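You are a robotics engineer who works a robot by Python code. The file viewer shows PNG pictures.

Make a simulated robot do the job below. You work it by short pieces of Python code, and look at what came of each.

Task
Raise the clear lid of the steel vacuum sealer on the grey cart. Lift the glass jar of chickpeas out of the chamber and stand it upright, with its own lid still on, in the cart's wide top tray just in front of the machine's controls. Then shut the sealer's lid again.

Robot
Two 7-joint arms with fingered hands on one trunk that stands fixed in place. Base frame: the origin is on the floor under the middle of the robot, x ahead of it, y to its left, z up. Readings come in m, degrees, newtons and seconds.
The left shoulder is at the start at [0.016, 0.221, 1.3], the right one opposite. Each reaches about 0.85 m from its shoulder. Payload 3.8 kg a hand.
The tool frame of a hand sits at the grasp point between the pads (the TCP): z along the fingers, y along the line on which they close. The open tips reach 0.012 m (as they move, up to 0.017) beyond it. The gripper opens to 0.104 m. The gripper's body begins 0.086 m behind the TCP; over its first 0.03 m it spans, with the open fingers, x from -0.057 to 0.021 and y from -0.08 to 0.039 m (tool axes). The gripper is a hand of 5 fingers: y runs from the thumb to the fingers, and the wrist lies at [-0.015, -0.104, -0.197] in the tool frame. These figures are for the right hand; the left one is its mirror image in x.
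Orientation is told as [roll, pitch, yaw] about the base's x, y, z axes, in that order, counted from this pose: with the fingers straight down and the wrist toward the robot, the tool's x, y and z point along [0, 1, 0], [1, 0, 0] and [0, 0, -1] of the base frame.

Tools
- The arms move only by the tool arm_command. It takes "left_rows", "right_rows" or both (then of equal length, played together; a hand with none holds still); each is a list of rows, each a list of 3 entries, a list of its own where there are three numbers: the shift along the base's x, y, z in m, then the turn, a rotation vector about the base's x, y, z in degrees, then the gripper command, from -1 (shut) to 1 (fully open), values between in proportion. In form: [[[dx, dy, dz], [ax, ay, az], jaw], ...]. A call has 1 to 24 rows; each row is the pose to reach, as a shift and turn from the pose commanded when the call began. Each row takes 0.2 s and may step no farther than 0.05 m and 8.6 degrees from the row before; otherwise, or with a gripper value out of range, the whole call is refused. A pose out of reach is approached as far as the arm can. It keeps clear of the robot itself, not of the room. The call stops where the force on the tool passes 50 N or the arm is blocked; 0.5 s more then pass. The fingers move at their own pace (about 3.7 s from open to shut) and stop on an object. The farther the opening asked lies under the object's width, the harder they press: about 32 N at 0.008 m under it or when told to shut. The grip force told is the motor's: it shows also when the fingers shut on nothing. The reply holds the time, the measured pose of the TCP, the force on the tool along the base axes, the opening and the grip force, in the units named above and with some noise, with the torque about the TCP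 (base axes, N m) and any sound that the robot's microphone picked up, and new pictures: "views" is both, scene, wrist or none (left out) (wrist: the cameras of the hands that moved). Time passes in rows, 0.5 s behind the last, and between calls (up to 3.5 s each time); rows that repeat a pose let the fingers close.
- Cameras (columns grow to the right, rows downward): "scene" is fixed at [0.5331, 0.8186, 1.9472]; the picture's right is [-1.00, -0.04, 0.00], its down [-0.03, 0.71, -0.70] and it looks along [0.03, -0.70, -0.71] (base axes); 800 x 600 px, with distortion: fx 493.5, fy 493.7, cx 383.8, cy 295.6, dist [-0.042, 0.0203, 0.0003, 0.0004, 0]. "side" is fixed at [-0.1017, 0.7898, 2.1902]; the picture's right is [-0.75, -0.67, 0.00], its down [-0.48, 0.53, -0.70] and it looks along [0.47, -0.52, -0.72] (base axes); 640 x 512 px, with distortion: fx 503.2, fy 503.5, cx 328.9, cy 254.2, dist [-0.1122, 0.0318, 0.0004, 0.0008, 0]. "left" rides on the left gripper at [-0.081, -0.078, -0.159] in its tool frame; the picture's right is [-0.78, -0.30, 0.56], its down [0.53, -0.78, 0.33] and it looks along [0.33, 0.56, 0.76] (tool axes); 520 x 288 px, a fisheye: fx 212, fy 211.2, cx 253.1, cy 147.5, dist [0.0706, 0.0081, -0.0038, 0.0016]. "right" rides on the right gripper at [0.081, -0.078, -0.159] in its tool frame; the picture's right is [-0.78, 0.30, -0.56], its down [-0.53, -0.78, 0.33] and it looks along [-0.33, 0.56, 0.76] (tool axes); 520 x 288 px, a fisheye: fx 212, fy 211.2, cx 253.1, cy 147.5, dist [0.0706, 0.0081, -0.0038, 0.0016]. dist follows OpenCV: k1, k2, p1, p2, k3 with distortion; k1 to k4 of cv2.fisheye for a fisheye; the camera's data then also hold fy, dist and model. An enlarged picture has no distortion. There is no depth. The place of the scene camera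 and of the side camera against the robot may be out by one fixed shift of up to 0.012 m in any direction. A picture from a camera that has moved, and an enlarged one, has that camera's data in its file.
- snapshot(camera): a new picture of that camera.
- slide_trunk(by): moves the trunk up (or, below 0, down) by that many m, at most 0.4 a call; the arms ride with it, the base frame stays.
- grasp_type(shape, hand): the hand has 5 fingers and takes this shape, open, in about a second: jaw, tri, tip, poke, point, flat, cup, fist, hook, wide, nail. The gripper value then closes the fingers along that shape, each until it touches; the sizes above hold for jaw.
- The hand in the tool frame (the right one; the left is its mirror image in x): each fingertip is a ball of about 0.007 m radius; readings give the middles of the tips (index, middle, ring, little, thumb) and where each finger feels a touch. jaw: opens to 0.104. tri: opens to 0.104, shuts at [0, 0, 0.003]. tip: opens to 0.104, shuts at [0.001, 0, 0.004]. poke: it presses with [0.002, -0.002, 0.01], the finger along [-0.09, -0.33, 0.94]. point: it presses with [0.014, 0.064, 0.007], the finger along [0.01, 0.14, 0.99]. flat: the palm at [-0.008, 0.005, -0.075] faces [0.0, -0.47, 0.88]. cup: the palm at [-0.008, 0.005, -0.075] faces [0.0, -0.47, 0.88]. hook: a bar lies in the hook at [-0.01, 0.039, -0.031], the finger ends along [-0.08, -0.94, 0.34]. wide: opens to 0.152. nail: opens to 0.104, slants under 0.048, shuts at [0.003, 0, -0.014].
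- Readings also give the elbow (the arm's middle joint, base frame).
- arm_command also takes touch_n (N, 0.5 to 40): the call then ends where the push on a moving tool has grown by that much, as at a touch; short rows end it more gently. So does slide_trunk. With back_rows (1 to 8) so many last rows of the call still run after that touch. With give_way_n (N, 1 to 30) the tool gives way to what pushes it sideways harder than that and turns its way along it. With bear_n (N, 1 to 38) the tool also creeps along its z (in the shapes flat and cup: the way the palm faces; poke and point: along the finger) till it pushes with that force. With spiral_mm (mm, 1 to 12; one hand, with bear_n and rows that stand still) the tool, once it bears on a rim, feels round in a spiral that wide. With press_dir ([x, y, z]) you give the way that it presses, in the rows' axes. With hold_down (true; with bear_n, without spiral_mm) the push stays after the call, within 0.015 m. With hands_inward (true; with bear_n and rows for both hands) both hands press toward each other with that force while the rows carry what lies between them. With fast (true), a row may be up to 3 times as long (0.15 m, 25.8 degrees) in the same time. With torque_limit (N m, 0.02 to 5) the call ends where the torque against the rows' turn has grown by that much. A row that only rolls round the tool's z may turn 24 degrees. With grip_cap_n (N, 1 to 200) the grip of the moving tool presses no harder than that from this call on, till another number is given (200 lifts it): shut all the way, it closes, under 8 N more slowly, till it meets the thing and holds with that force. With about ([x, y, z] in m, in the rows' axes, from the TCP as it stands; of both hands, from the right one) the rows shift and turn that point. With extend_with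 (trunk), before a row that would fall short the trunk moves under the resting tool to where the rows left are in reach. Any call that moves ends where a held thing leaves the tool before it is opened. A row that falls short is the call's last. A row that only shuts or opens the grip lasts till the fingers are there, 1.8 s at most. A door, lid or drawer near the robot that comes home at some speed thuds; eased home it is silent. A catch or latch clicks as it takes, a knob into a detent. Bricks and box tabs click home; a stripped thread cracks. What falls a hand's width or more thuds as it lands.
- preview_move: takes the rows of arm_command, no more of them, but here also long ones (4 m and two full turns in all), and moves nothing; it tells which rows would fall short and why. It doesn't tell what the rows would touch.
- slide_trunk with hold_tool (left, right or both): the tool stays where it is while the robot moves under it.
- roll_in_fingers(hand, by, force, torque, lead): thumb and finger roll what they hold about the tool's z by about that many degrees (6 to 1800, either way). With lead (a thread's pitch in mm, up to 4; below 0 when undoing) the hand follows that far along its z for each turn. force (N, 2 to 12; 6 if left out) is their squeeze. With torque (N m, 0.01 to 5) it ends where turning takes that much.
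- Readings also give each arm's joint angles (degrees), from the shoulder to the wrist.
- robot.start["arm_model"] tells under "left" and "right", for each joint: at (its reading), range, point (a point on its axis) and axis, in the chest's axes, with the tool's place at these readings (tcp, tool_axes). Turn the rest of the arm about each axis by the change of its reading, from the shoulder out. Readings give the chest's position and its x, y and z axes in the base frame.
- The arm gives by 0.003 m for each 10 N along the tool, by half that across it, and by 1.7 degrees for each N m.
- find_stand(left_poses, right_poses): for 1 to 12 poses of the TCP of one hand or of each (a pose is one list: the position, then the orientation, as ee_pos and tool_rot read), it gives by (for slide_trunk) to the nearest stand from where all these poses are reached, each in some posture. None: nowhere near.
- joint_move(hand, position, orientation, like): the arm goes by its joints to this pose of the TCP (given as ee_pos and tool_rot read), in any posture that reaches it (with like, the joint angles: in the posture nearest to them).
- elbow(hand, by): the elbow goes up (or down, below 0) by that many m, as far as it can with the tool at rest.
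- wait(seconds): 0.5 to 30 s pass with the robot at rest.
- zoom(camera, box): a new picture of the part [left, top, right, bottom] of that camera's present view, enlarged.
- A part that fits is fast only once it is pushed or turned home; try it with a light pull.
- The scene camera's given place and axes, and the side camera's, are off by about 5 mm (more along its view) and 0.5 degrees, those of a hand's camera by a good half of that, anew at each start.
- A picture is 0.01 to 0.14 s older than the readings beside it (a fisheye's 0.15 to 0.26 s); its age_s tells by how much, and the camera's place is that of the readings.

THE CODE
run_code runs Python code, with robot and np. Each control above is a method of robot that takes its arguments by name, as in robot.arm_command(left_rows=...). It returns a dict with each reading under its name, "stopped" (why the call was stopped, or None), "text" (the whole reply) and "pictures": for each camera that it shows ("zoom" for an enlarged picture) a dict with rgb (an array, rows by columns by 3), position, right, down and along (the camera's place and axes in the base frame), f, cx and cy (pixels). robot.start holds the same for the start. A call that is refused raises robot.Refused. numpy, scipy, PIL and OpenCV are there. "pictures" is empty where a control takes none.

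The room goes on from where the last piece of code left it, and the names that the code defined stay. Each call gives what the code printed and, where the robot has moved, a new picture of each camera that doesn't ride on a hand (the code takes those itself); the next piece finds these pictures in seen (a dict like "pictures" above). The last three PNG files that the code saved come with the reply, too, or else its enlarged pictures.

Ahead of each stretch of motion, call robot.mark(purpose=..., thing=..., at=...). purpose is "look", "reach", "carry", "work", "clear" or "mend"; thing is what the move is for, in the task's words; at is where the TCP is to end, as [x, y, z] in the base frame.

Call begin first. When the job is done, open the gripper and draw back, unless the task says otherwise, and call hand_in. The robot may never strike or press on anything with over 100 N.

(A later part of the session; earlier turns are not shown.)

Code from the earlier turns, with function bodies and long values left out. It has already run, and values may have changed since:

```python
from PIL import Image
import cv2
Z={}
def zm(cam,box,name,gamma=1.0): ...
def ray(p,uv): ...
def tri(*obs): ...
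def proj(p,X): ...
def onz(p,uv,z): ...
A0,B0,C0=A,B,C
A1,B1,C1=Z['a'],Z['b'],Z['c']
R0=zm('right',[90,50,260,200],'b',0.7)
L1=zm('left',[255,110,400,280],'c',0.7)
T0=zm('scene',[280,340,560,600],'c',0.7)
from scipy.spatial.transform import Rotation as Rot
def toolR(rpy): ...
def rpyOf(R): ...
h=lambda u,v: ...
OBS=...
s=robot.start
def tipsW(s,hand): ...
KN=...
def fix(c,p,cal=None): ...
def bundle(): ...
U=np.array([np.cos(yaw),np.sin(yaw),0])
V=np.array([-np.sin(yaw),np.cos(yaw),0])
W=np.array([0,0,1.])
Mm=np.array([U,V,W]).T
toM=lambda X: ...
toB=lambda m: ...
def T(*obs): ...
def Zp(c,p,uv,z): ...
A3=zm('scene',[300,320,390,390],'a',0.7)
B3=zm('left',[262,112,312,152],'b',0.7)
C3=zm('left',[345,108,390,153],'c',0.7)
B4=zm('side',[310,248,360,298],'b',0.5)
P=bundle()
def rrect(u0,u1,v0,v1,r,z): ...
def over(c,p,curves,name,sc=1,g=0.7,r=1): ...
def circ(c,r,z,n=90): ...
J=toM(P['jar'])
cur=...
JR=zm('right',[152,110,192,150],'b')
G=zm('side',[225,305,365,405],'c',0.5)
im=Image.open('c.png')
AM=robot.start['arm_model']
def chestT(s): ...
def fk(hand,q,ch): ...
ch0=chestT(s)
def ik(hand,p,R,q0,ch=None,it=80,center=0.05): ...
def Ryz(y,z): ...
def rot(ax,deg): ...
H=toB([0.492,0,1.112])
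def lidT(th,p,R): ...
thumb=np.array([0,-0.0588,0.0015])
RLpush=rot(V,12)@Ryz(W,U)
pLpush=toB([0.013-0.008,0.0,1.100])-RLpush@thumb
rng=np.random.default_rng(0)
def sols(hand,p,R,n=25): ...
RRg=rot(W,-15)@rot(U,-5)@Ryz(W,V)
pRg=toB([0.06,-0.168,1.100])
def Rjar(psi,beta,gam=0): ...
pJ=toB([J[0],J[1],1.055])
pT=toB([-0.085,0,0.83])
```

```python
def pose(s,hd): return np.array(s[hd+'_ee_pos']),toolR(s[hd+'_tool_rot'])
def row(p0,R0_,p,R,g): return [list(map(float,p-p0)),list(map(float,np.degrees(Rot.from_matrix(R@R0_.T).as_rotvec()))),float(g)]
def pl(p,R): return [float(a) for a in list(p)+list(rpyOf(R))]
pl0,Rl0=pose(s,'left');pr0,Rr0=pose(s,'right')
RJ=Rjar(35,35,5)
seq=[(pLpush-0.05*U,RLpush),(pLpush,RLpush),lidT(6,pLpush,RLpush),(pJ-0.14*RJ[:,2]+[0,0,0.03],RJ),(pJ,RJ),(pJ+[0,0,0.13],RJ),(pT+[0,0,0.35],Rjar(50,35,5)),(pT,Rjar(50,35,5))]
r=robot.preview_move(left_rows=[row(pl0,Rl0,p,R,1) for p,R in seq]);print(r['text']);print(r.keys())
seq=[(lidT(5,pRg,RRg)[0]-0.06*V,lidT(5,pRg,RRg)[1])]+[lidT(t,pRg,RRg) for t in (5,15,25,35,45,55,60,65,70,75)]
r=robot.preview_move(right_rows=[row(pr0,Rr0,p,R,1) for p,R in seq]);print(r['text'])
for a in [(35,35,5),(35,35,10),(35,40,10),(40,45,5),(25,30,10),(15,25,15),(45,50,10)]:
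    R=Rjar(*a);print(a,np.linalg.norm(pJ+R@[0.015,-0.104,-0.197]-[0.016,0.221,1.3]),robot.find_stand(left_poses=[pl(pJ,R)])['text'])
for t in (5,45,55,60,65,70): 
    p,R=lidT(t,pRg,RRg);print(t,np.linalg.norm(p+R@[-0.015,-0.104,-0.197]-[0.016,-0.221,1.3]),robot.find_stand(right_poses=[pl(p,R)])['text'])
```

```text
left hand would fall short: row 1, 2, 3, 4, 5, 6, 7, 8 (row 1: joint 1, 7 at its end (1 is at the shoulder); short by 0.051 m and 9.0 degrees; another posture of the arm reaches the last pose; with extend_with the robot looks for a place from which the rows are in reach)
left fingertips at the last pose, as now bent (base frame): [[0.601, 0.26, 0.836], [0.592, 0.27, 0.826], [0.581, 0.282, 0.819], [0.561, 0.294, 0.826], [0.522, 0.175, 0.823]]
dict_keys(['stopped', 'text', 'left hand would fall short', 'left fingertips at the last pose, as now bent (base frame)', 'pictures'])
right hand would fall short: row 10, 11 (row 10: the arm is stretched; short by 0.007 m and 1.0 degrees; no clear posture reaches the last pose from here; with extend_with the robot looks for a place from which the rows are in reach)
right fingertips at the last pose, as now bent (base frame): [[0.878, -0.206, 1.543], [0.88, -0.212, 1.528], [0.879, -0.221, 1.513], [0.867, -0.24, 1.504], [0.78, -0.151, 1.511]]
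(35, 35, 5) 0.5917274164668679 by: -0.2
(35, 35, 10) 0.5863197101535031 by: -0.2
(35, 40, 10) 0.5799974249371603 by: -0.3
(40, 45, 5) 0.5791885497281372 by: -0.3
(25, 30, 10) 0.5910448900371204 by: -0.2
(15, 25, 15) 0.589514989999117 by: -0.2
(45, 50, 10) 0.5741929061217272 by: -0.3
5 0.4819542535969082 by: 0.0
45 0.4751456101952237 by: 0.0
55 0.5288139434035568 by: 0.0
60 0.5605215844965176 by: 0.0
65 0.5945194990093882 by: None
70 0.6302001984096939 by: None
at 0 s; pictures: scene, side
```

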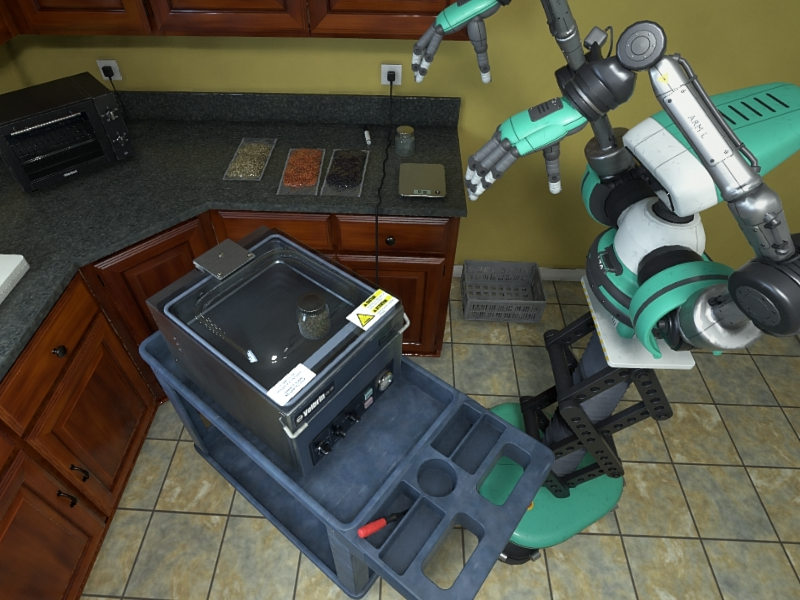

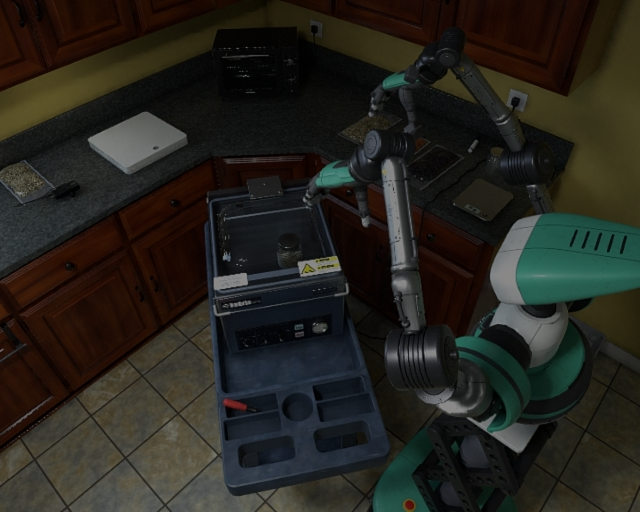

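```python
from scipy.spatial.transform import Slerp
from scipy.interpolate import PchipInterpolator
jw=lambda w:float(np.clip(2*w/0.104-1,-1,1))
def path(wps,n=None,vmax=0.042,wmax=7.5,ease=True):
    # wps: list of (p,R,jaw), first = start; smooth curve through them
    P_=np.array([w[0] for w in wps]);Rs=Rot.from_matrix([w[1] for w in wps]);G_=np.array([w[2] for w in wps],float)
    rv=(Rs*Rs[0].inv()).as_rotvec()
    d=[max(np.linalg.norm(P_[i+1]-P_[i])/vmax,np.degrees((Rs[i+1]*Rs[i].inv()).magnitude())/wmax,1e-3) for i in range(len(wps)-1)]
    t=np.r_[0,np.cumsum(d)]
    f=PchipInterpolator(t,np.c_[P_,rv,G_])
    if n is None: n=int(np.ceil(t[-1]))+(2 if ease else 0)
    while True:
        w=np.ones(n)
        if ease and n>=5: w[0]=w[-1]=0.33;w[1]=w[-2]=0.7
        X=f(np.cumsum(w)/w.sum()*t[-1])
        out=[(x[:3],(Rot.from_rotvec(x[3:6])*Rs[0]).as_matrix(),float(np.clip(x[6],-1,1))) for x in X]
        al=[wps[0]]+out
        if all(np.linalg.norm(a[0]-b[0])<0.0495 and np.degrees(Rot.from_matrix(a[1]@b[1].T).magnitude())<8.3 for a,b in zip(al[:-1],al[1:])): return out
        n+=1
def rows(start,pts): return [row(start[0],start[1],*w) for w in pts]
RRg=rot(W,-15)@rot(U,-8)@Ryz(W,V)
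pRg=toB([0.06,-0.166,1.100])
pRin,RRin=lidT(7,pRg,RRg)
pRpre,RRpre=lidT(7,pRg-0.06*(rot(W,-15)@V),RRg)
pr=path([(pr0,Rr0,1),(pRpre,RRpre,jw(0.05))]);print(len(pr),pRpre)
q=np.array(s['right_joint angles'])
for p,R,g in pr+[(*lidT(t,pRg,RRg),0) for t in range(7,66,5)]:
    q,e,pts=ik('right',p,R,q,it=14,center=0.05);print(np.round(q),round(e,4),pts[3])
print(robot.preview_move(right_rows=rows((pr0,Rr0),pr))['text'])
pLpre=pLpush-0.03*U
qL,e,pts=ik('left',pLpre,RLpush,[28,34,-26,82,0,27,46],center=0);print(qL)
for t in np.linspace(0,1,9):
    p,R,pts,ax=fk('left',np.array(s['left_joint angles'])*(1-t)+t*qL,ch0);print(p,pts[3],pts[5])
print(robot.preview_move(left_rows=[row(pl0,Rl0,pJ,RJ,1)])['text'])
```

```text
14 [ 0.534  -0.0383  1.1546]
[ 145.   10.  -88.   43.  -82.  103. -145.] 0.0 [ 0.1866 -0.2406  1.5392]
[ 143.   19.  -86.   61.  -83.   97. -137.] 0.0 [ 0.1915 -0.2899  1.5262]
[ 139.   29.  -85.   80.  -87.   88. -129.] 0.0 [ 0.1947 -0.3382  1.5026]
[ 135.   37.  -85.   95.  -94.   79. -122.] 0.0 [ 0.1953 -0.3745  1.476 ]
[ 130.   44.  -85.  107. -103.   71. -116.] 0.0 [ 0.194  -0.4031  1.4476]
[ 124.   50.  -87.  117. -115.   63. -109.] 0.0 [ 0.1914 -0.4257  1.4181]
[ 117.   55.  -88.  125. -130.   56. -101.] 0.0 [ 0.1888 -0.4428  1.3868]
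[ 108.   58.  -89.  130. -150.   51.  -93.] 0.0 [ 0.1869 -0.4547  1.3521]
[  89.   60.  -81.  132. -162.   46.  -87.] 0.0502 [ 0.1862 -0.4607  1.2992]
[  61.   58.  -63.  133. -162.   42.  -88.] 0.1566 [ 0.1747 -0.4575  1.2279]
[  21.   38.  -30.  128. -162.   26. -121.] 0.1607 [ 0.1265 -0.4002  1.0959]
[  11.   25.  -23.  117. -162.    3. -160.] 0.0001 [ 0.0876 -0.3348  1.0398]
[  11.   27.  -26.  110. -160.  -10. -162.] 0.0 [ 0.0883 -0.3406  1.0425]
[  12.   28.  -29.  106. -158.  -16. -164.] 0.0 [ 0.0921 -0.3437  1.045 ]
[  22.   21.  -34.   94. -157.  -17. -166.] 0.0 [ 0.1397 -0.309   1.0494]
[  23.   19.  -30.   99. -154.   -8. -166.] 0.0 [ 0.1435 -0.3022  1.049 ]
[  24.   16.  -26.  103. -152.    2. -164.] 0.0 [ 0.1517 -0.2887  1.0493]
[  27.   12.  -22.  104. -153.   11. -160.] 0.0 [ 0.1658 -0.2736  1.0537]
[  31.   10.  -19.  104. -154.   19. -154.] 0.0 [ 0.1858 -0.2635  1.0649]
[  37.   10.  -17.  103. -156.   26. -147.] 0.0 [ 0.2093 -0.2618  1.0834]
[  44.   11.  -17.   99. -155.   31. -140.] 0.0 [ 0.2332 -0.2679  1.1087]
[  52.   13.  -18.   94. -153.   35. -134.] 0.0 [ 0.2548 -0.2791  1.1398]
[  60.   16.  -21.   88. -149.   37. -129.] 0.0 [ 0.2723 -0.2917  1.1755]
[  68.   18.  -24.   79. -143.   38. -125.] 0.0 [ 0.2851 -0.3021  1.2148]
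[  77.   20.  -28.   68. -135.   37. -125.] 0.0 [ 0.2937 -0.3067  1.2569]
[  86.   19.  -33.   53. -125.   37. -129.] 0.0 [ 0.299  -0.3003  1.3025]
every row is in reach
right fingertips at the last pose, as now bent (base frame): [[0.544, -0.031, 1.21], [0.556, -0.043, 1.209], [0.564, -0.059, 1.208], [0.558, -0.083, 1.207], [0.523, -0.038, 1.095]]
[ 22.8871  37.7702 -22.9435  87.5716   1.2047  27.2902  46.0464]
[0.3806 0.2022 1.553 ] [0.0743 0.3755 1.5435] [0.276  0.2173 1.7503]
[0.4502 0.342  1.5624] [0.0571 0.4302 1.5025] [0.2905 0.346  1.7191]
[0.4914 0.4816 1.5366] [0.0448 0.4731 1.4482] [0.302  0.4579 1.6534]
[0.5182 0.5881 1.4747] [0.0397 0.5013 1.3843] [0.3164 0.5399 1.5587]
[0.5466 0.6379 1.3888] [0.0433 0.5128 1.3153] [0.3376 0.5818 1.4459]
[0.5841 0.618  1.2968] [0.0557 0.5066 1.2466] [0.3664 0.5779 1.3292]
[0.6232 0.5256 1.218 ] [0.0758 0.483  1.1831] [0.3995 0.5278 1.2238]
[0.6426 0.3706 1.169 ] [0.1015 0.4435 1.1297] [0.4305 0.4372 1.1433]
[0.6159 0.1788 1.1578] [0.1297 0.3906 1.09  ] [0.4505 0.3165 1.0966]
left hand would fall short: row 1 (row 1: joint 1, 2 at its end (1 is at the shoulder); short by 0.197 m and 15.0 degrees; another posture of the arm reaches the last pose; with extend_with the robot looks for a place from which the rows are in reach)
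left fingertips at the last pose, as now bent (base frame): [[0.795, 0.052, 1.061], [0.789, 0.064, 1.051], [0.781, 0.078, 1.044], [0.765, 0.095, 1.051], [0.697, -0.01, 1.048]]
at 0 s; pictures: scene, side
```

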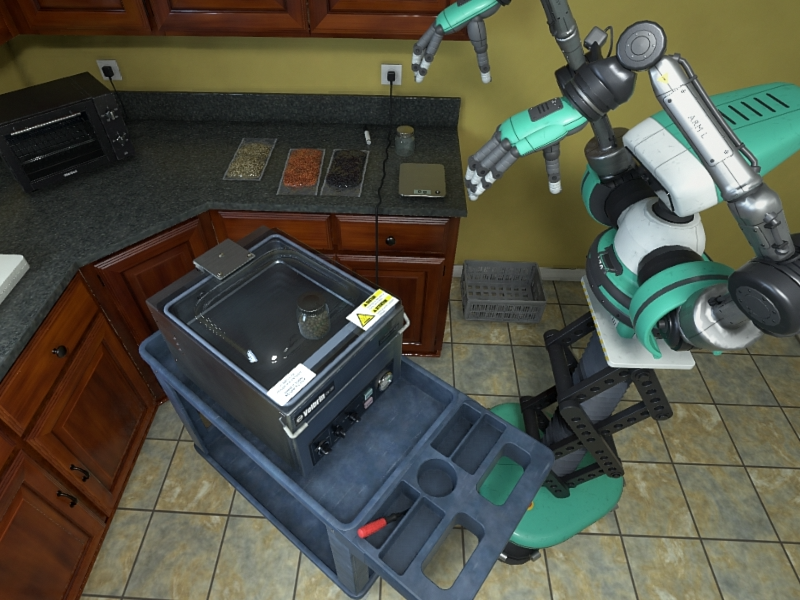

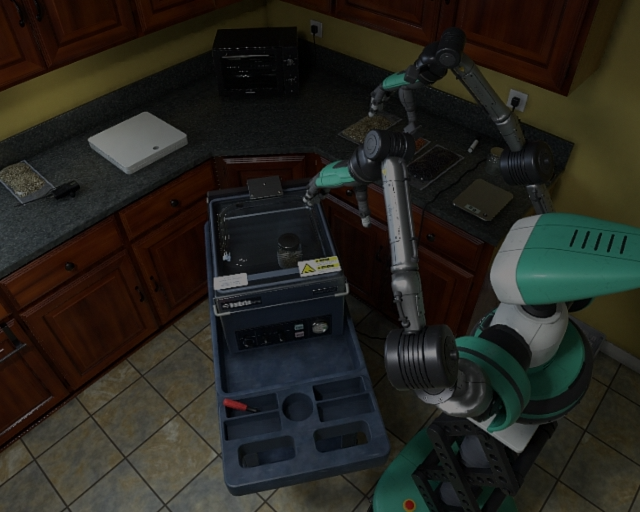

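```python
def show(r,hands=('left','right')):
    print('t',r['time'],'stopped',r['stopped'])
    for hd in hands:
        p,R=pose(r,hd)
        print(hd,'M',toM(p),'rot',r[hd+'_tool_rot'],'F(M)',np.array(r[hd+'_contact_force'])@Mm,'Tq',np.array(r[hd+'_ft_torque'])@Mm,'open',r[hd+'_opening'],r[hd+'_finger_force'],'q',r[hd+'_joint angles'])
    known=set(robot.start.keys())
    print({k:v for k,v in r.items() if k not in known},r['chest position'])
pLvia=pLpush-0.11*U+0.12*W
robot.mark(purpose='reach',thing='clear lid of the vacuum sealer',at=[float(a) for a in pLpre])
qv,e,pts=ik('left',pLvia,RLpush,[20,55,-25,100,10,10,40],center=0);print(qv,e)
r=robot.joint_move(hand='left',position=pl(pLvia,RLpush)[:3],orientation=pl(pLvia,RLpush)[3:],like=[float(a) for a in qv])
show(r)
```

```text
[ 14.019   58.8511 -11.0524 110.1405  19.5519  16.5766  46.7395] 5.003563711826118e-16
Traceback (most recent call last):
  File "code18", line 11, in <module>
    r=robot.joint_move(hand='left',position=pl(pLvia,RLpush)[:3],orientation=pl(pLvia,RLpush)[3:],like=[float(a) for a in qv])
Refused: it found no way there; nothing moved
at 0 s; pictures: scene, side
```

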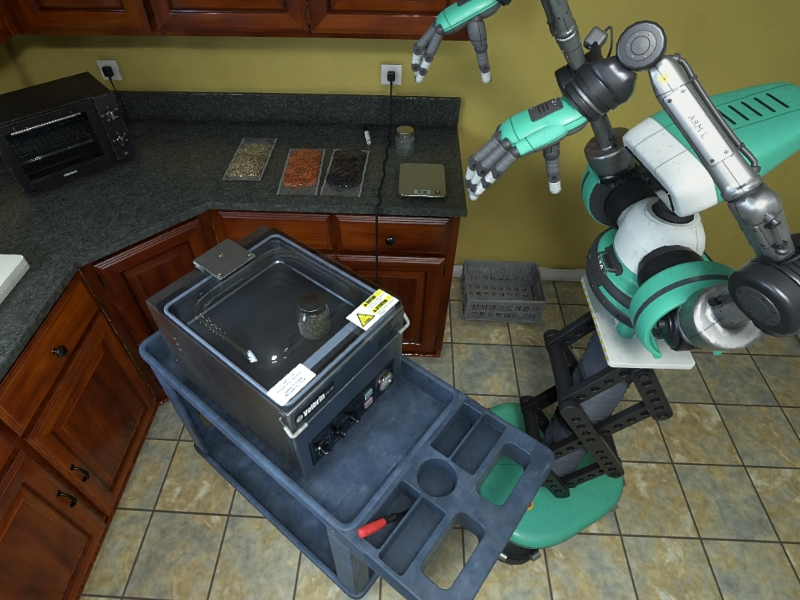

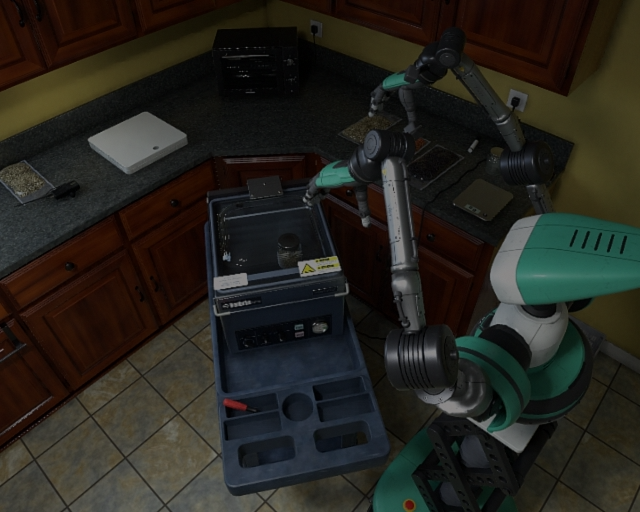

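```python
from scipy.optimize import minimize
q0L=np.array(s['left_joint angles'])
def segd(p,a,b):
    t=np.clip((p-a)@(b-a)/((b-a)@(b-a)),0,1);return np.linalg.norm(p-a-t*(b-a))
def ev(q):
    F=[fk('left',q0L*(1-t)+t*q,ch0) for t in np.linspace(0,1,9)]
    Ps=[f[0] for f in F]
    dev=max(segd(p,Ps[0],Ps[-1]) for p in Ps)
    L=sum(np.linalg.norm(a-b) for a,b in zip(Ps[:-1],Ps[1:]))+np.linalg.norm(Ps[-1]-pLpre)
    ang=sum(Rot.from_matrix(a[1]@b[1].T).magnitude() for a,b in zip(F[:-1],F[1:]))+Rot.from_matrix(F[-1][1]@RLpush.T).magnitude()
    return dev,L,ang,Ps,F
def cost(q):
    dev,L,ang,Ps,F=ev(q)
    return L+0.2*ang+100*max(0,dev-0.15)**2+100*max(0,1.24-Ps[-1][2])**2+100*max(0,toM(Ps[-1])[0]+0.09)**2+1e-5*np.sum((q-qL)**2)
so=minimize(cost,qv,method='L-BFGS-B',bounds=[(-30,100),(20,66),(-80,80),(60,130),(-90,120),(-90,90),(-120,120)],options=dict(maxiter=200))
qv=so.x;dev,L,ang,Ps,F=ev(qv);print(qv,dev,L,np.degrees(ang));print(np.array(Ps));pv,Rv=F[-1][:2];print(toM(pv),rpyOf(Rv))
print(ev(np.array([14,58.85,-11,110,19.5,16.6,46.7]))[:3])
q=qv
for p,R,g in path([(pv,Rv,1),(pLpre,RLpush,1)]):
    q,e,pts=ik('left',p,R,q,it=14,center=0.02);print(np.round(q),round(e,4),pts[3])
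```

```text
[-14.2366  66.      33.5801 128.5806  74.2458 -16.8835  13.8497] 0.08384273329384943 0.5961257317810071 85.70501925638487
[[0.3806 0.2022 1.553 ]
 [0.4209 0.2499 1.5273]
 [0.4541 0.2897 1.4947]
 [0.4798 0.3185 1.4579]
 [0.4978 0.3342 1.4205]
 [0.5078 0.3364 1.3867]
 [0.5094 0.326  1.3604]
 [0.502  0.306  1.3456]
 [0.485  0.2809 1.3445]]
[-0.1801  0.0063  1.3445] [-16.6835 -62.166  -10.784 ]
(np.float64(0.30065198164089457), np.float64(0.8931224963740452), 1.8737046882286086)
[-13.  66.  30. 128.  72. -14.  14.] 0.0 [0.0157 0.4943 1.1944]
[ -9.  67.  20. 125.  68.  -7.  14.] 0.0 [0.0252 0.4938 1.1935]
[  0.  67.   4. 121.  63.   1.  13.] 0.0 [0.0442 0.49   1.1872]
[ 12.  66. -14. 115.  60.  10.  12.] 0.0 [0.0672 0.4848 1.1832]
[ 22.  63. -28. 107.  54.  18.  14.] 0.0 [0.0927 0.4739 1.1734]
[ 29.  57. -38.  98.  47.  25.  17.] 0.0 [0.1186 0.4563 1.1587]
[ 33.  53. -44.  91.  42.  30.  19.] 0.0 [0.137  0.4406 1.1483]
[ 35.  50. -46.  88.  40.  32.  20.] 0.0 [0.1457 0.4322 1.1436]
at 0 s; pictures: none, as the robot has not moved
```

```python
robot.mark(purpose='reach',thing='clear lid of the vacuum sealer',at=[float(a) for a in pLpre])
r=robot.joint_move(hand='left',position=pl(pv,Rv)[:3],orientation=pl(pv,Rv)[3:],like=[float(a) for a in qv])
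show(r)
pl1,Rl1=pose(r,'left')
seq=[(pLpre,RLpush),(pLpush,RLpush),lidT(7,pLpush,RLpush),(pJ-0.14*RJ[:,2]+[0,0,0.03],RJ),(pJ,RJ),(pJ+[0,0,0.13],RJ),(pT+[0,0,0.35],Rjar(50,35,5)),(pT,Rjar(50,35,5))]
print(robot.preview_move(left_rows=[row(pl1,Rl1,p,R,1) for p,R in seq])['text'])
```

```text
t 2.9 stopped None
left M [-0.1809  0.006   1.3441] rot [-16.5, -62.2, -11.1] F(M) [1.0224 0.1209 0.8   ] Tq [ 0.014  -0.0023  0.03  ] open 0.1036 0.1 q [28.5, 116.5, -30.9, 128.5, 105.0, 25.2, 10.8]
right M [ 0.0011 -0.289   1.5982] rot [0.1, -0.1, 0.1] F(M) [ 0.6076 -0.6715  0.6   ] Tq [-0.0279  0.0045  0.    ] open 0.1037 0.1 q [146.7, 1.6, -89.5, 28.1, -82.0, 106.6, -152.2]
{} [-0.0242, 0.0003, 1.3004]
every row is in reach
left fingertips at the last pose, as now bent (base frame): [[0.601, 0.26, 0.836], [0.592, 0.27, 0.826], [0.581, 0.282, 0.82], [0.561, 0.294, 0.826], [0.523, 0.174, 0.824]]
at 3 s; pictures: scene, side
```

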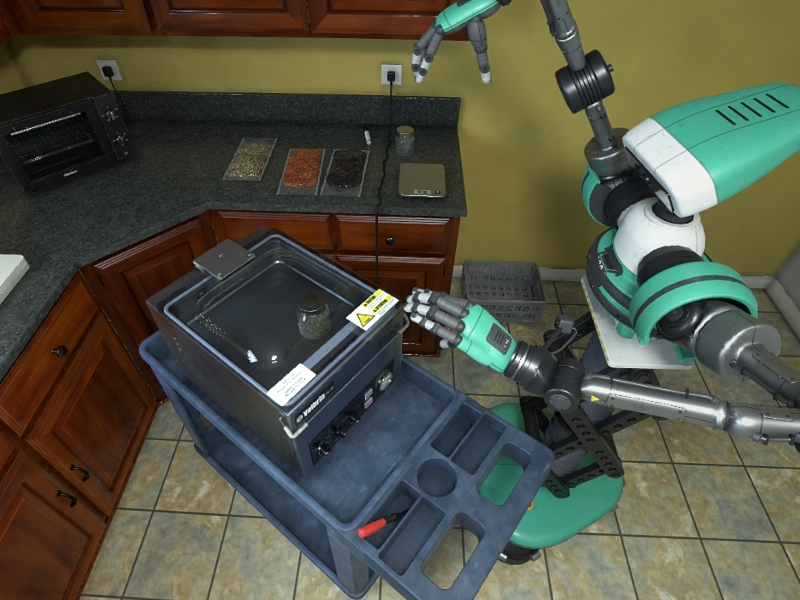

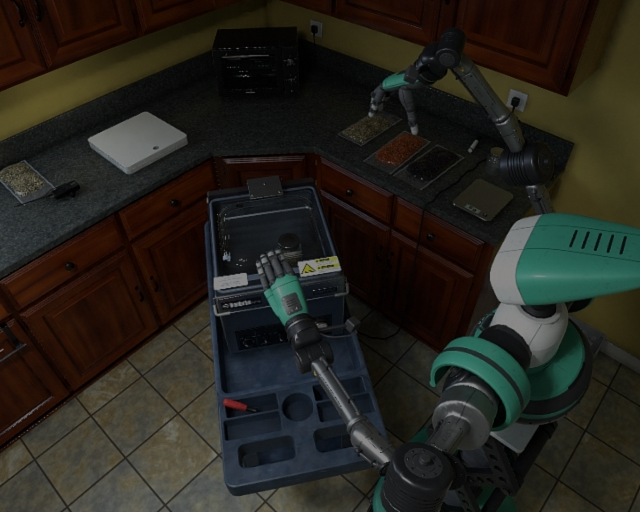

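```python
pr1,Rr1=pose(r,'right')
pLpre=pLpush-0.018*U
prr=path([(pr1,Rr1,1),(pRpre,RRpre,jw(0.05))],n=14)
pll=path([(pl1,Rl1,1),(pLpre-0.04*U+0.025*W,RLpush,1),(pLpre,RLpush,1)],n=len(prr))
LR,RR_=rows((pl1,Rl1),pll),rows((pr1,Rr1),prr)
pv_=robot.preview_move(left_rows=LR,right_rows=RR_);print(pv_['text'])
if pv_['text'].startswith('every row'):
    robot.mark(purpose='reach',thing='clear lid of the vacuum sealer',at=[float(a) for a in pLpre])
    r=robot.arm_command(left_rows=LR,right_rows=RR_,views='wrist');show(r)
    for c in['left','right']:
        Image.fromarray(r['pictures'][c]['rgb']).resize((1040,576),Image.LANCZOS).save(c+'.png')
```

```text
every row is in reach
left fingertips at the last pose, as now bent (base frame): [[0.635, 0.158, 1.214], [0.646, 0.171, 1.215], [0.653, 0.187, 1.217], [0.646, 0.211, 1.218], [0.618, 0.178, 1.1]]
right fingertips at the last pose, as now bent (base frame): [[0.544, -0.031, 1.211], [0.556, -0.044, 1.21], [0.563, -0.059, 1.208], [0.558, -0.083, 1.208], [0.523, -0.038, 1.096]]
t 8.2 stopped None
left M [-0.0024  0.0007  1.156 ] rot [-0.7, -78.1, -34.9] F(M) [1.0092 0.4812 0.4   ] Tq [ 0.0094 -0.0302 -0.01  ] open 0.1036 0.1 q [38.2, 49.2, -49.1, 85.4, 42.3, 32.4, 18.3]
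right M [ 0.0462 -0.2237  1.1545] rot [34.6, -77.9, 5.2] F(M) [-0.6528  0.3923  0.1   ] Tq [ 0.    0.   -0.01] open 0.0495 0.2 q [11.8, 27.1, -27.9, 106.6, -160.3, -15.2, -161.5]
{"left joints allow a turn about the tool's z of": [240.0, -30.0], "right joints allow a turn about the tool's z of": [30.0, -40.0]} [-0.0255, 0.0006, 1.3001]
at 8 s; pictures: scene, side, left.png, right.png
```

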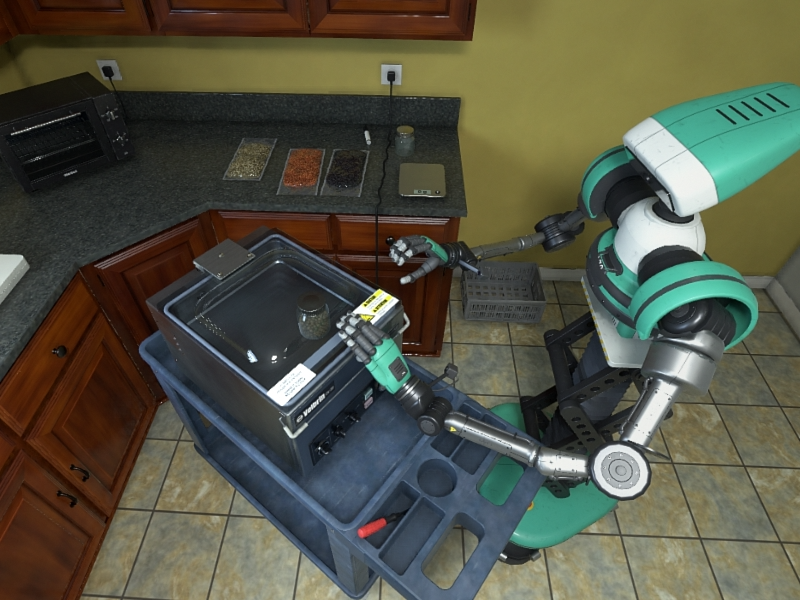

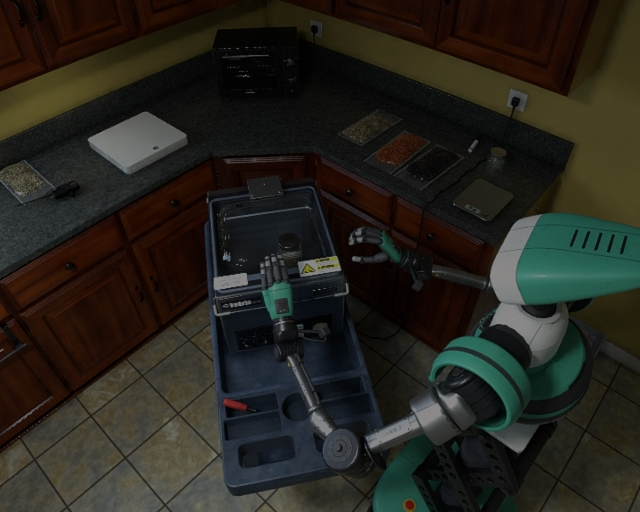

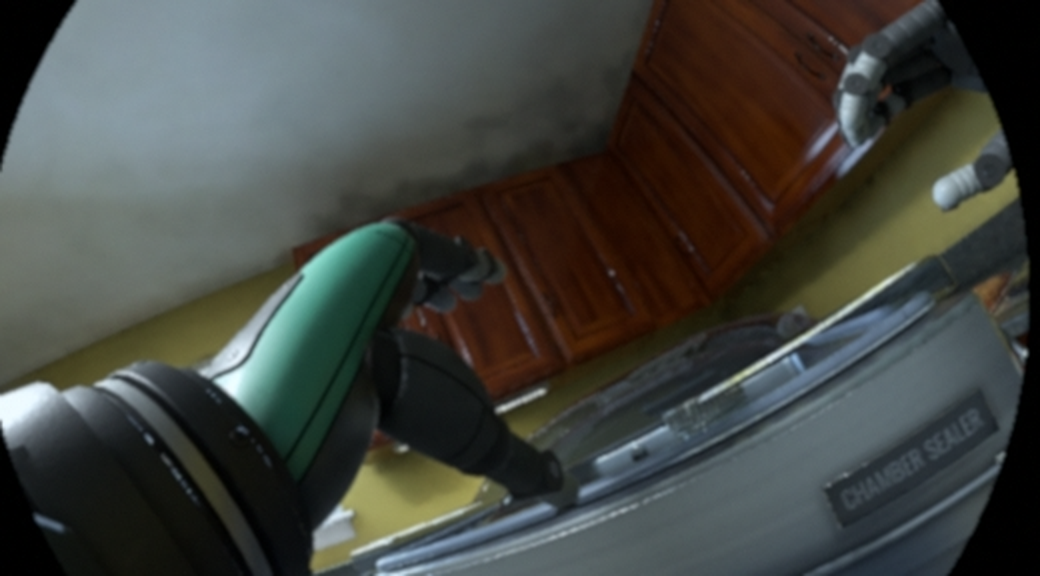

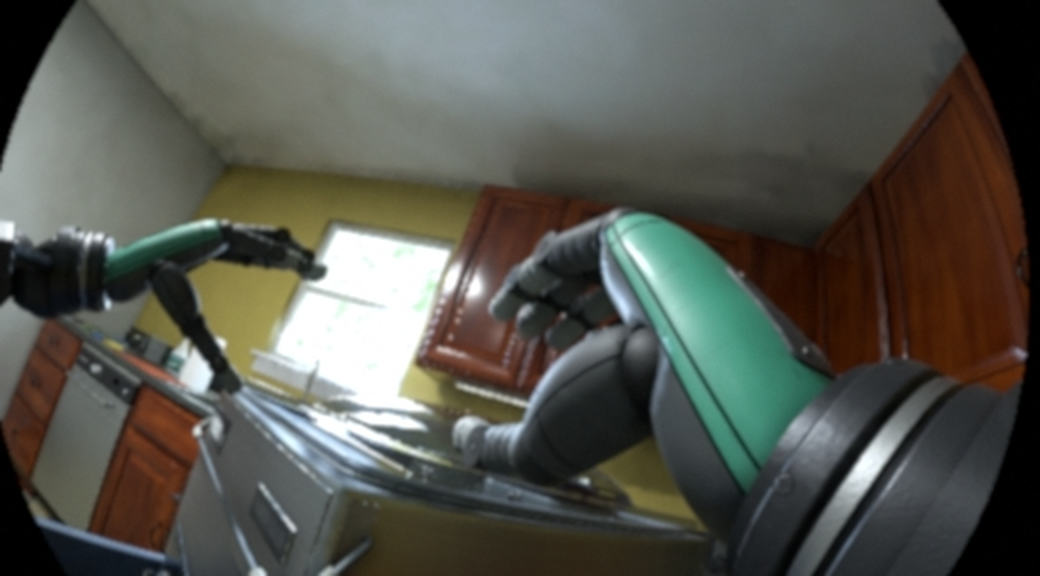

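```python
def hz(hd,box,st,name='tmp'):
    z=robot.zoom(camera=hd,box=box)['pictures']['zoom'];z['Rtool']=pose(st,hd)[1];Z[name]=z;return z
E1=hz('left',[235,195,325,285],r);E2=hz('left',[420,110,510,200],r);E3=hz('right',[85,160,205,280],r)
tw=toM(tipsW(r,'left'));print(tw)
cur=[(rrect(0.013,0.455,-0.188,0.188,0.012,1.108),(255,0,0)),(rrect(0.013,0.455,-0.188,0.188,0.012,1.092),(0,255,0)),(rrect(0.0105,0.51,-0.19,0.19,0.005,1.081),(0,128,255)),(tw[4:],(255,0,255))]
over('left',E1,cur,'a',2,0.6);over('left',E2,cur,'b',2,0.6);over('right',E3,cur,'c',2,0.6)
print(toM(E1['position']),toM(E3['position']))
```

```text
[[ 0.0123 -0.005   1.2122]
 [ 0.0138  0.0113  1.2125]
 [ 0.0096  0.029   1.2145]
 [-0.0097  0.0438  1.2155]
 [-0.013   0.0004  1.0982]]
[-0.1747 -0.0792  1.1136] [-0.0809 -0.3667  1.1151]
at 8 s; pictures: a.png, b.png, c.png
```

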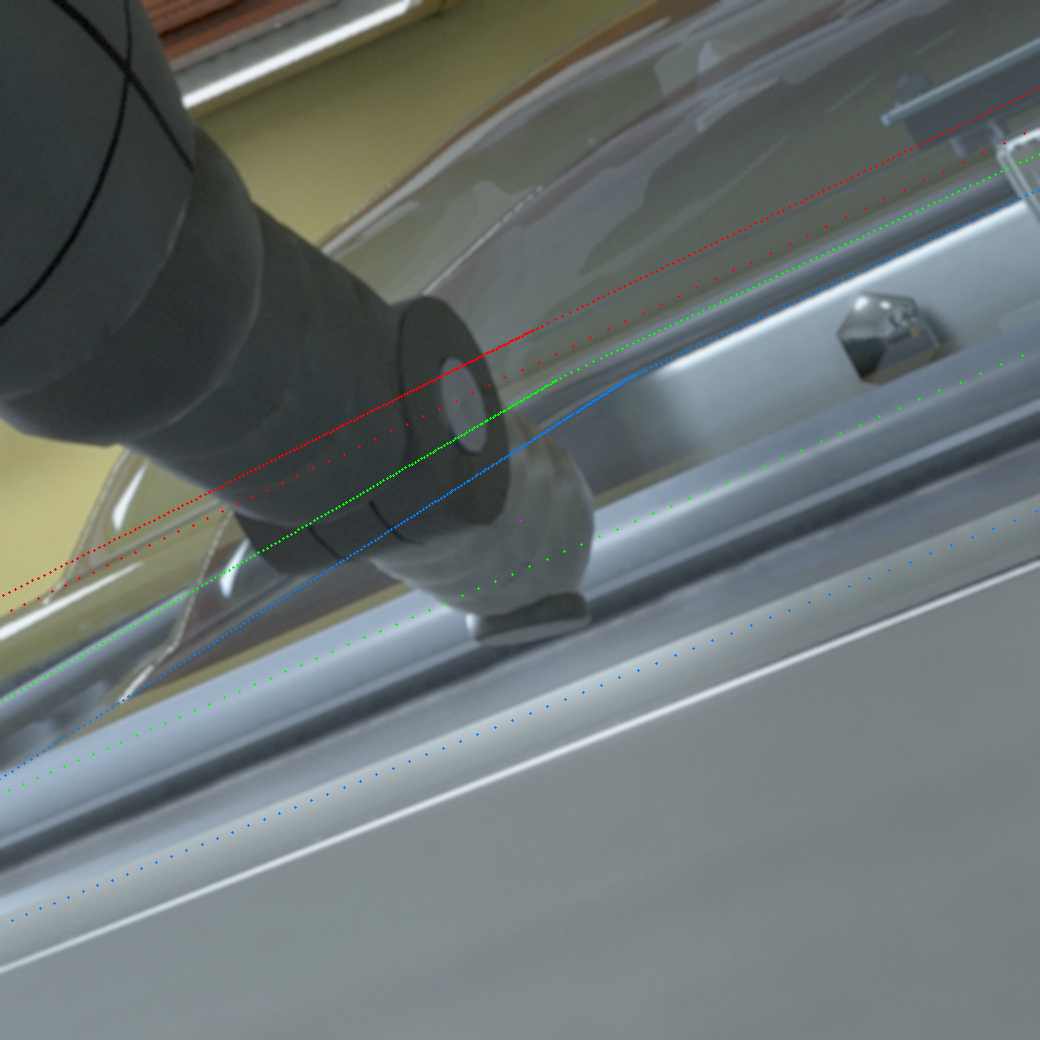

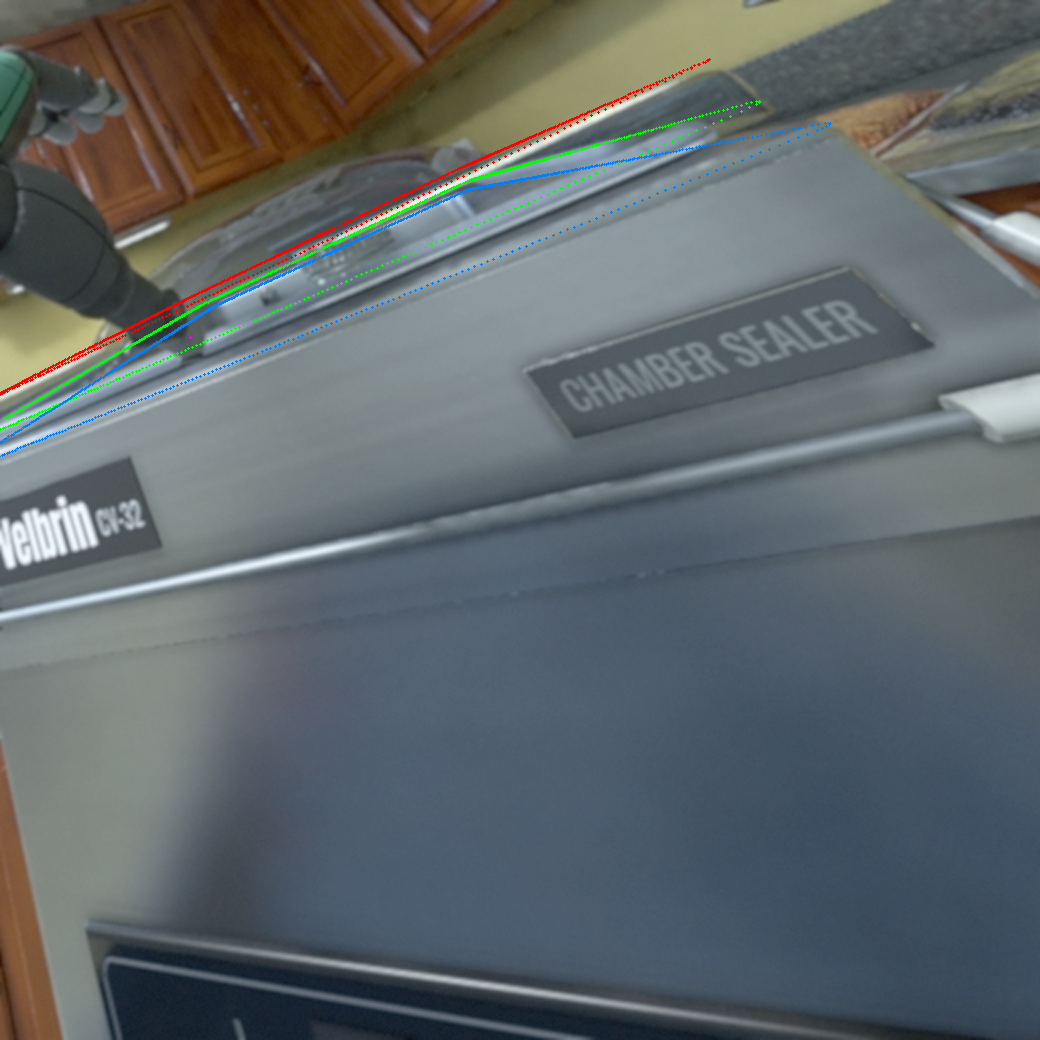

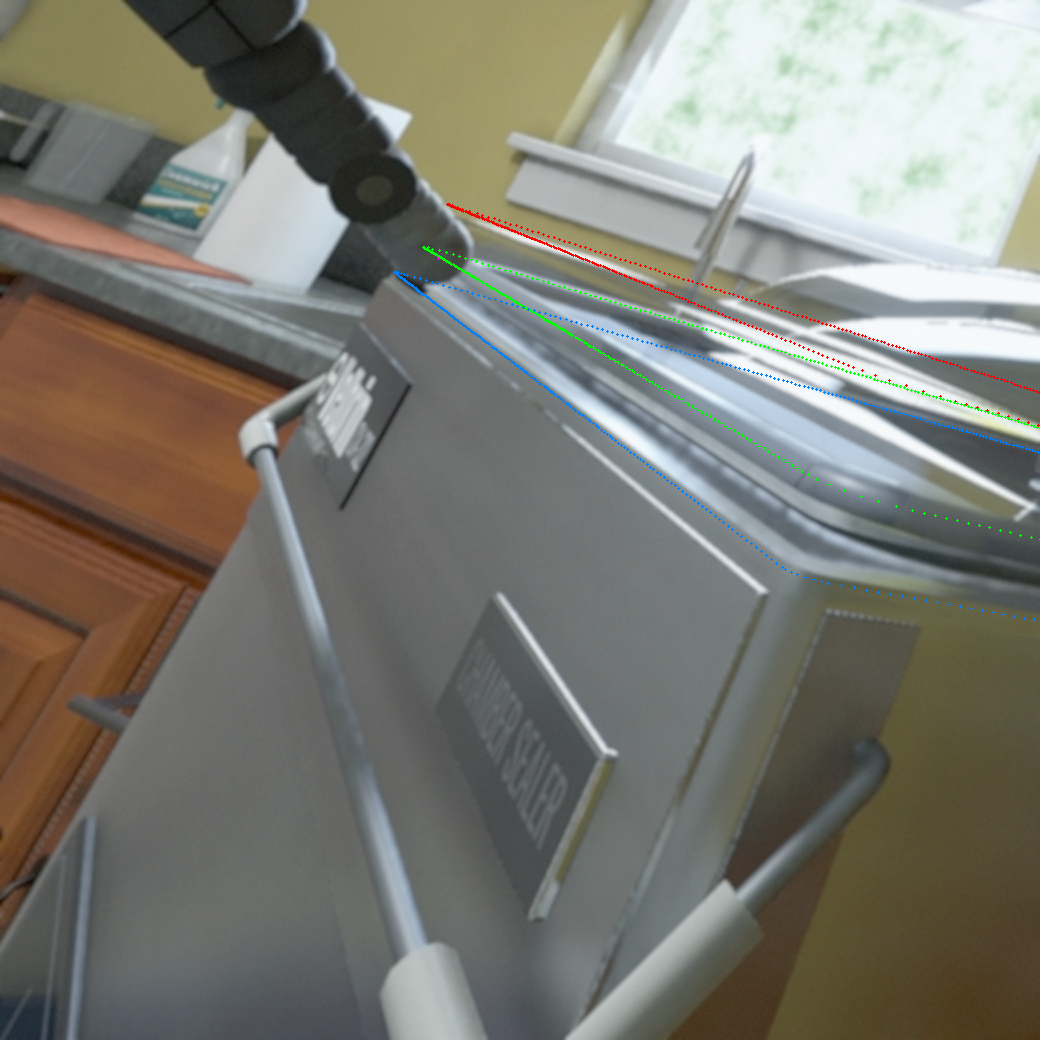

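```python
OBS['plTR']+=[('right',E3,h(764,594)),('left',E2,h(829,139))]
OBS['latR']+=[('right',E3,h(420,962)),('left',E2,h(968,419))]
OBS['latL']+=[('right',E3,h(260,450))]
OBS['namTL']+=[('right',E3,h(360,323))]
OBS['chTL']=[('right',E3,h(498,595)),('left',E2,h(524,369)),('side',B4,h(178,873)),('left',C3,h(64,774)),('scene',A3,(690,174))]
OBS['chTR']=[('right',E3,h(612,753)),('left',E2,h(854,268)),('side',B4,h(688,790)),('left',C3,h(568,780)),('scene',B0,(543,391))]
OBS['namTR']=[('right',E3,h(411,385)),('left',E2,h(131,457)),('scene',A0,(605,182)),('side',C0,(247,260)),('left',B3,h(833,692))]
KN.append(('right',E3,h(445,256),tipsW(r,'left')[4]))
P=bundle()
for n in P: print(n,toM(P[n]))
dz=toM(P['cauFR'])[2]-1.1088
cur=[(rrect(0.013,0.455,-0.188,0.188,0.012,1.108+dz),(255,0,0)),(rrect(0.013,0.455,-0.188,0.188,0.012,1.092+dz),(0,255,0)),(rrect(0.0105,0.51,-0.19,0.19,0.005,1.081+dz),(0,128,255)),(tw[4:],(255,0,255))]
E4=hz('right',[140,210,200,270],r);E5=hz('left',[300,190,380,270],r);E6=hz('left',[170,235,230,288],r)
over('right',E4,cur,'a',2,0.8);over('left',E5,cur,'b',2,0.8);over('left',E6,cur,'c',2,0.8)
```

```text
scene [ 0.0039 -0.004   0.0014] [0.3558 0.3616 0.6183]
side [ 0.0005 -0.0071  0.0042] [-0.1243 -0.023   0.048 ]
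left [-0.0002 -0.0026 -0.0052] [ 0.1465  0.0394 -0.2414]
right [-0.0011  0.0003  0.0019] [0.0962 0.0019 0.0858]
cauBL [0.6574 0.0756 1.1055] [0.0009 0.001  0.0013]
cauFL [0.6089 0.1107 1.105 ] [0.0008 0.001  0.0012]
cauFR [0.5383 0.013  1.1049] [0.0007 0.0008 0.0011]
cauBR [ 0.5868 -0.0217  1.1054] [0.0008 0.0008 0.0012]
boltM [ 0.9933 -0.1044  1.1204] [0.0017 0.0016 0.0018]
boltL [ 0.9771 -0.0344  1.1203] [0.0016 0.0014 0.0017]
boltR [ 0.9217 -0.1083  1.1202] [0.0016 0.0015 0.0017]
jar [0.7446 0.0259 1.1028] [0.001  0.0011 0.0014]
latL [0.7195 0.3005 1.0209] [0.0008 0.001  0.0008]
latR [0.535  0.0441 1.0215] [0.0007 0.0008 0.0008]
cup [0.4331 0.3211 0.8368] [0.0011 0.0014 0.0026]
plTL [0.7451 0.3183 1.0766] [0.0009 0.001  0.0011]
plTR [0.5265 0.0147 1.0771] [0.0007 0.0007 0.0007]
namTL [0.7393 0.3122 1.0614] [0.0008 0.001  0.0008]
chTL [0.581  0.0929 1.0498] [0.0007 0.0008 0.0007]
chTR [0.5366 0.0319 1.0501] [0.0007 0.0008 0.0007]
namTR [0.6705 0.2168 1.0612] [0.0007 0.0009 0.0007]
29.20131920341126 267
cauBL [ 0.0798 -0.0593  1.1055]
cauFL [ 0.02   -0.0593  1.105 ]
cauFR [ 0.0198 -0.1799  1.1049]
cauBR [ 0.0795 -0.1797  1.1054]
boltM [ 0.4576 -0.0089  1.1204]
boltL [0.4035 0.0384 1.1203]
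boltR [ 0.4017 -0.0539  1.1202]
jar [ 0.1796 -0.0487  1.1028]
latL [-0.0014  0.1593  1.0209]
latR [-0.0011 -0.1566  1.0215]
cup [-0.2458  0.0085  0.8368]
plTL [0.0089 0.1887 1.0766]
plTR [ 0.0093 -0.1853  1.0771]
namTL [0.0078 0.1804 1.0614]
chTL [ 0.0077 -0.0901  1.0498]
chTR [ 0.0073 -0.1655  1.0501]
namTR [0.0078 0.0628 1.0612]
at 8 s; pictures: a.png, b.png, c.png
```

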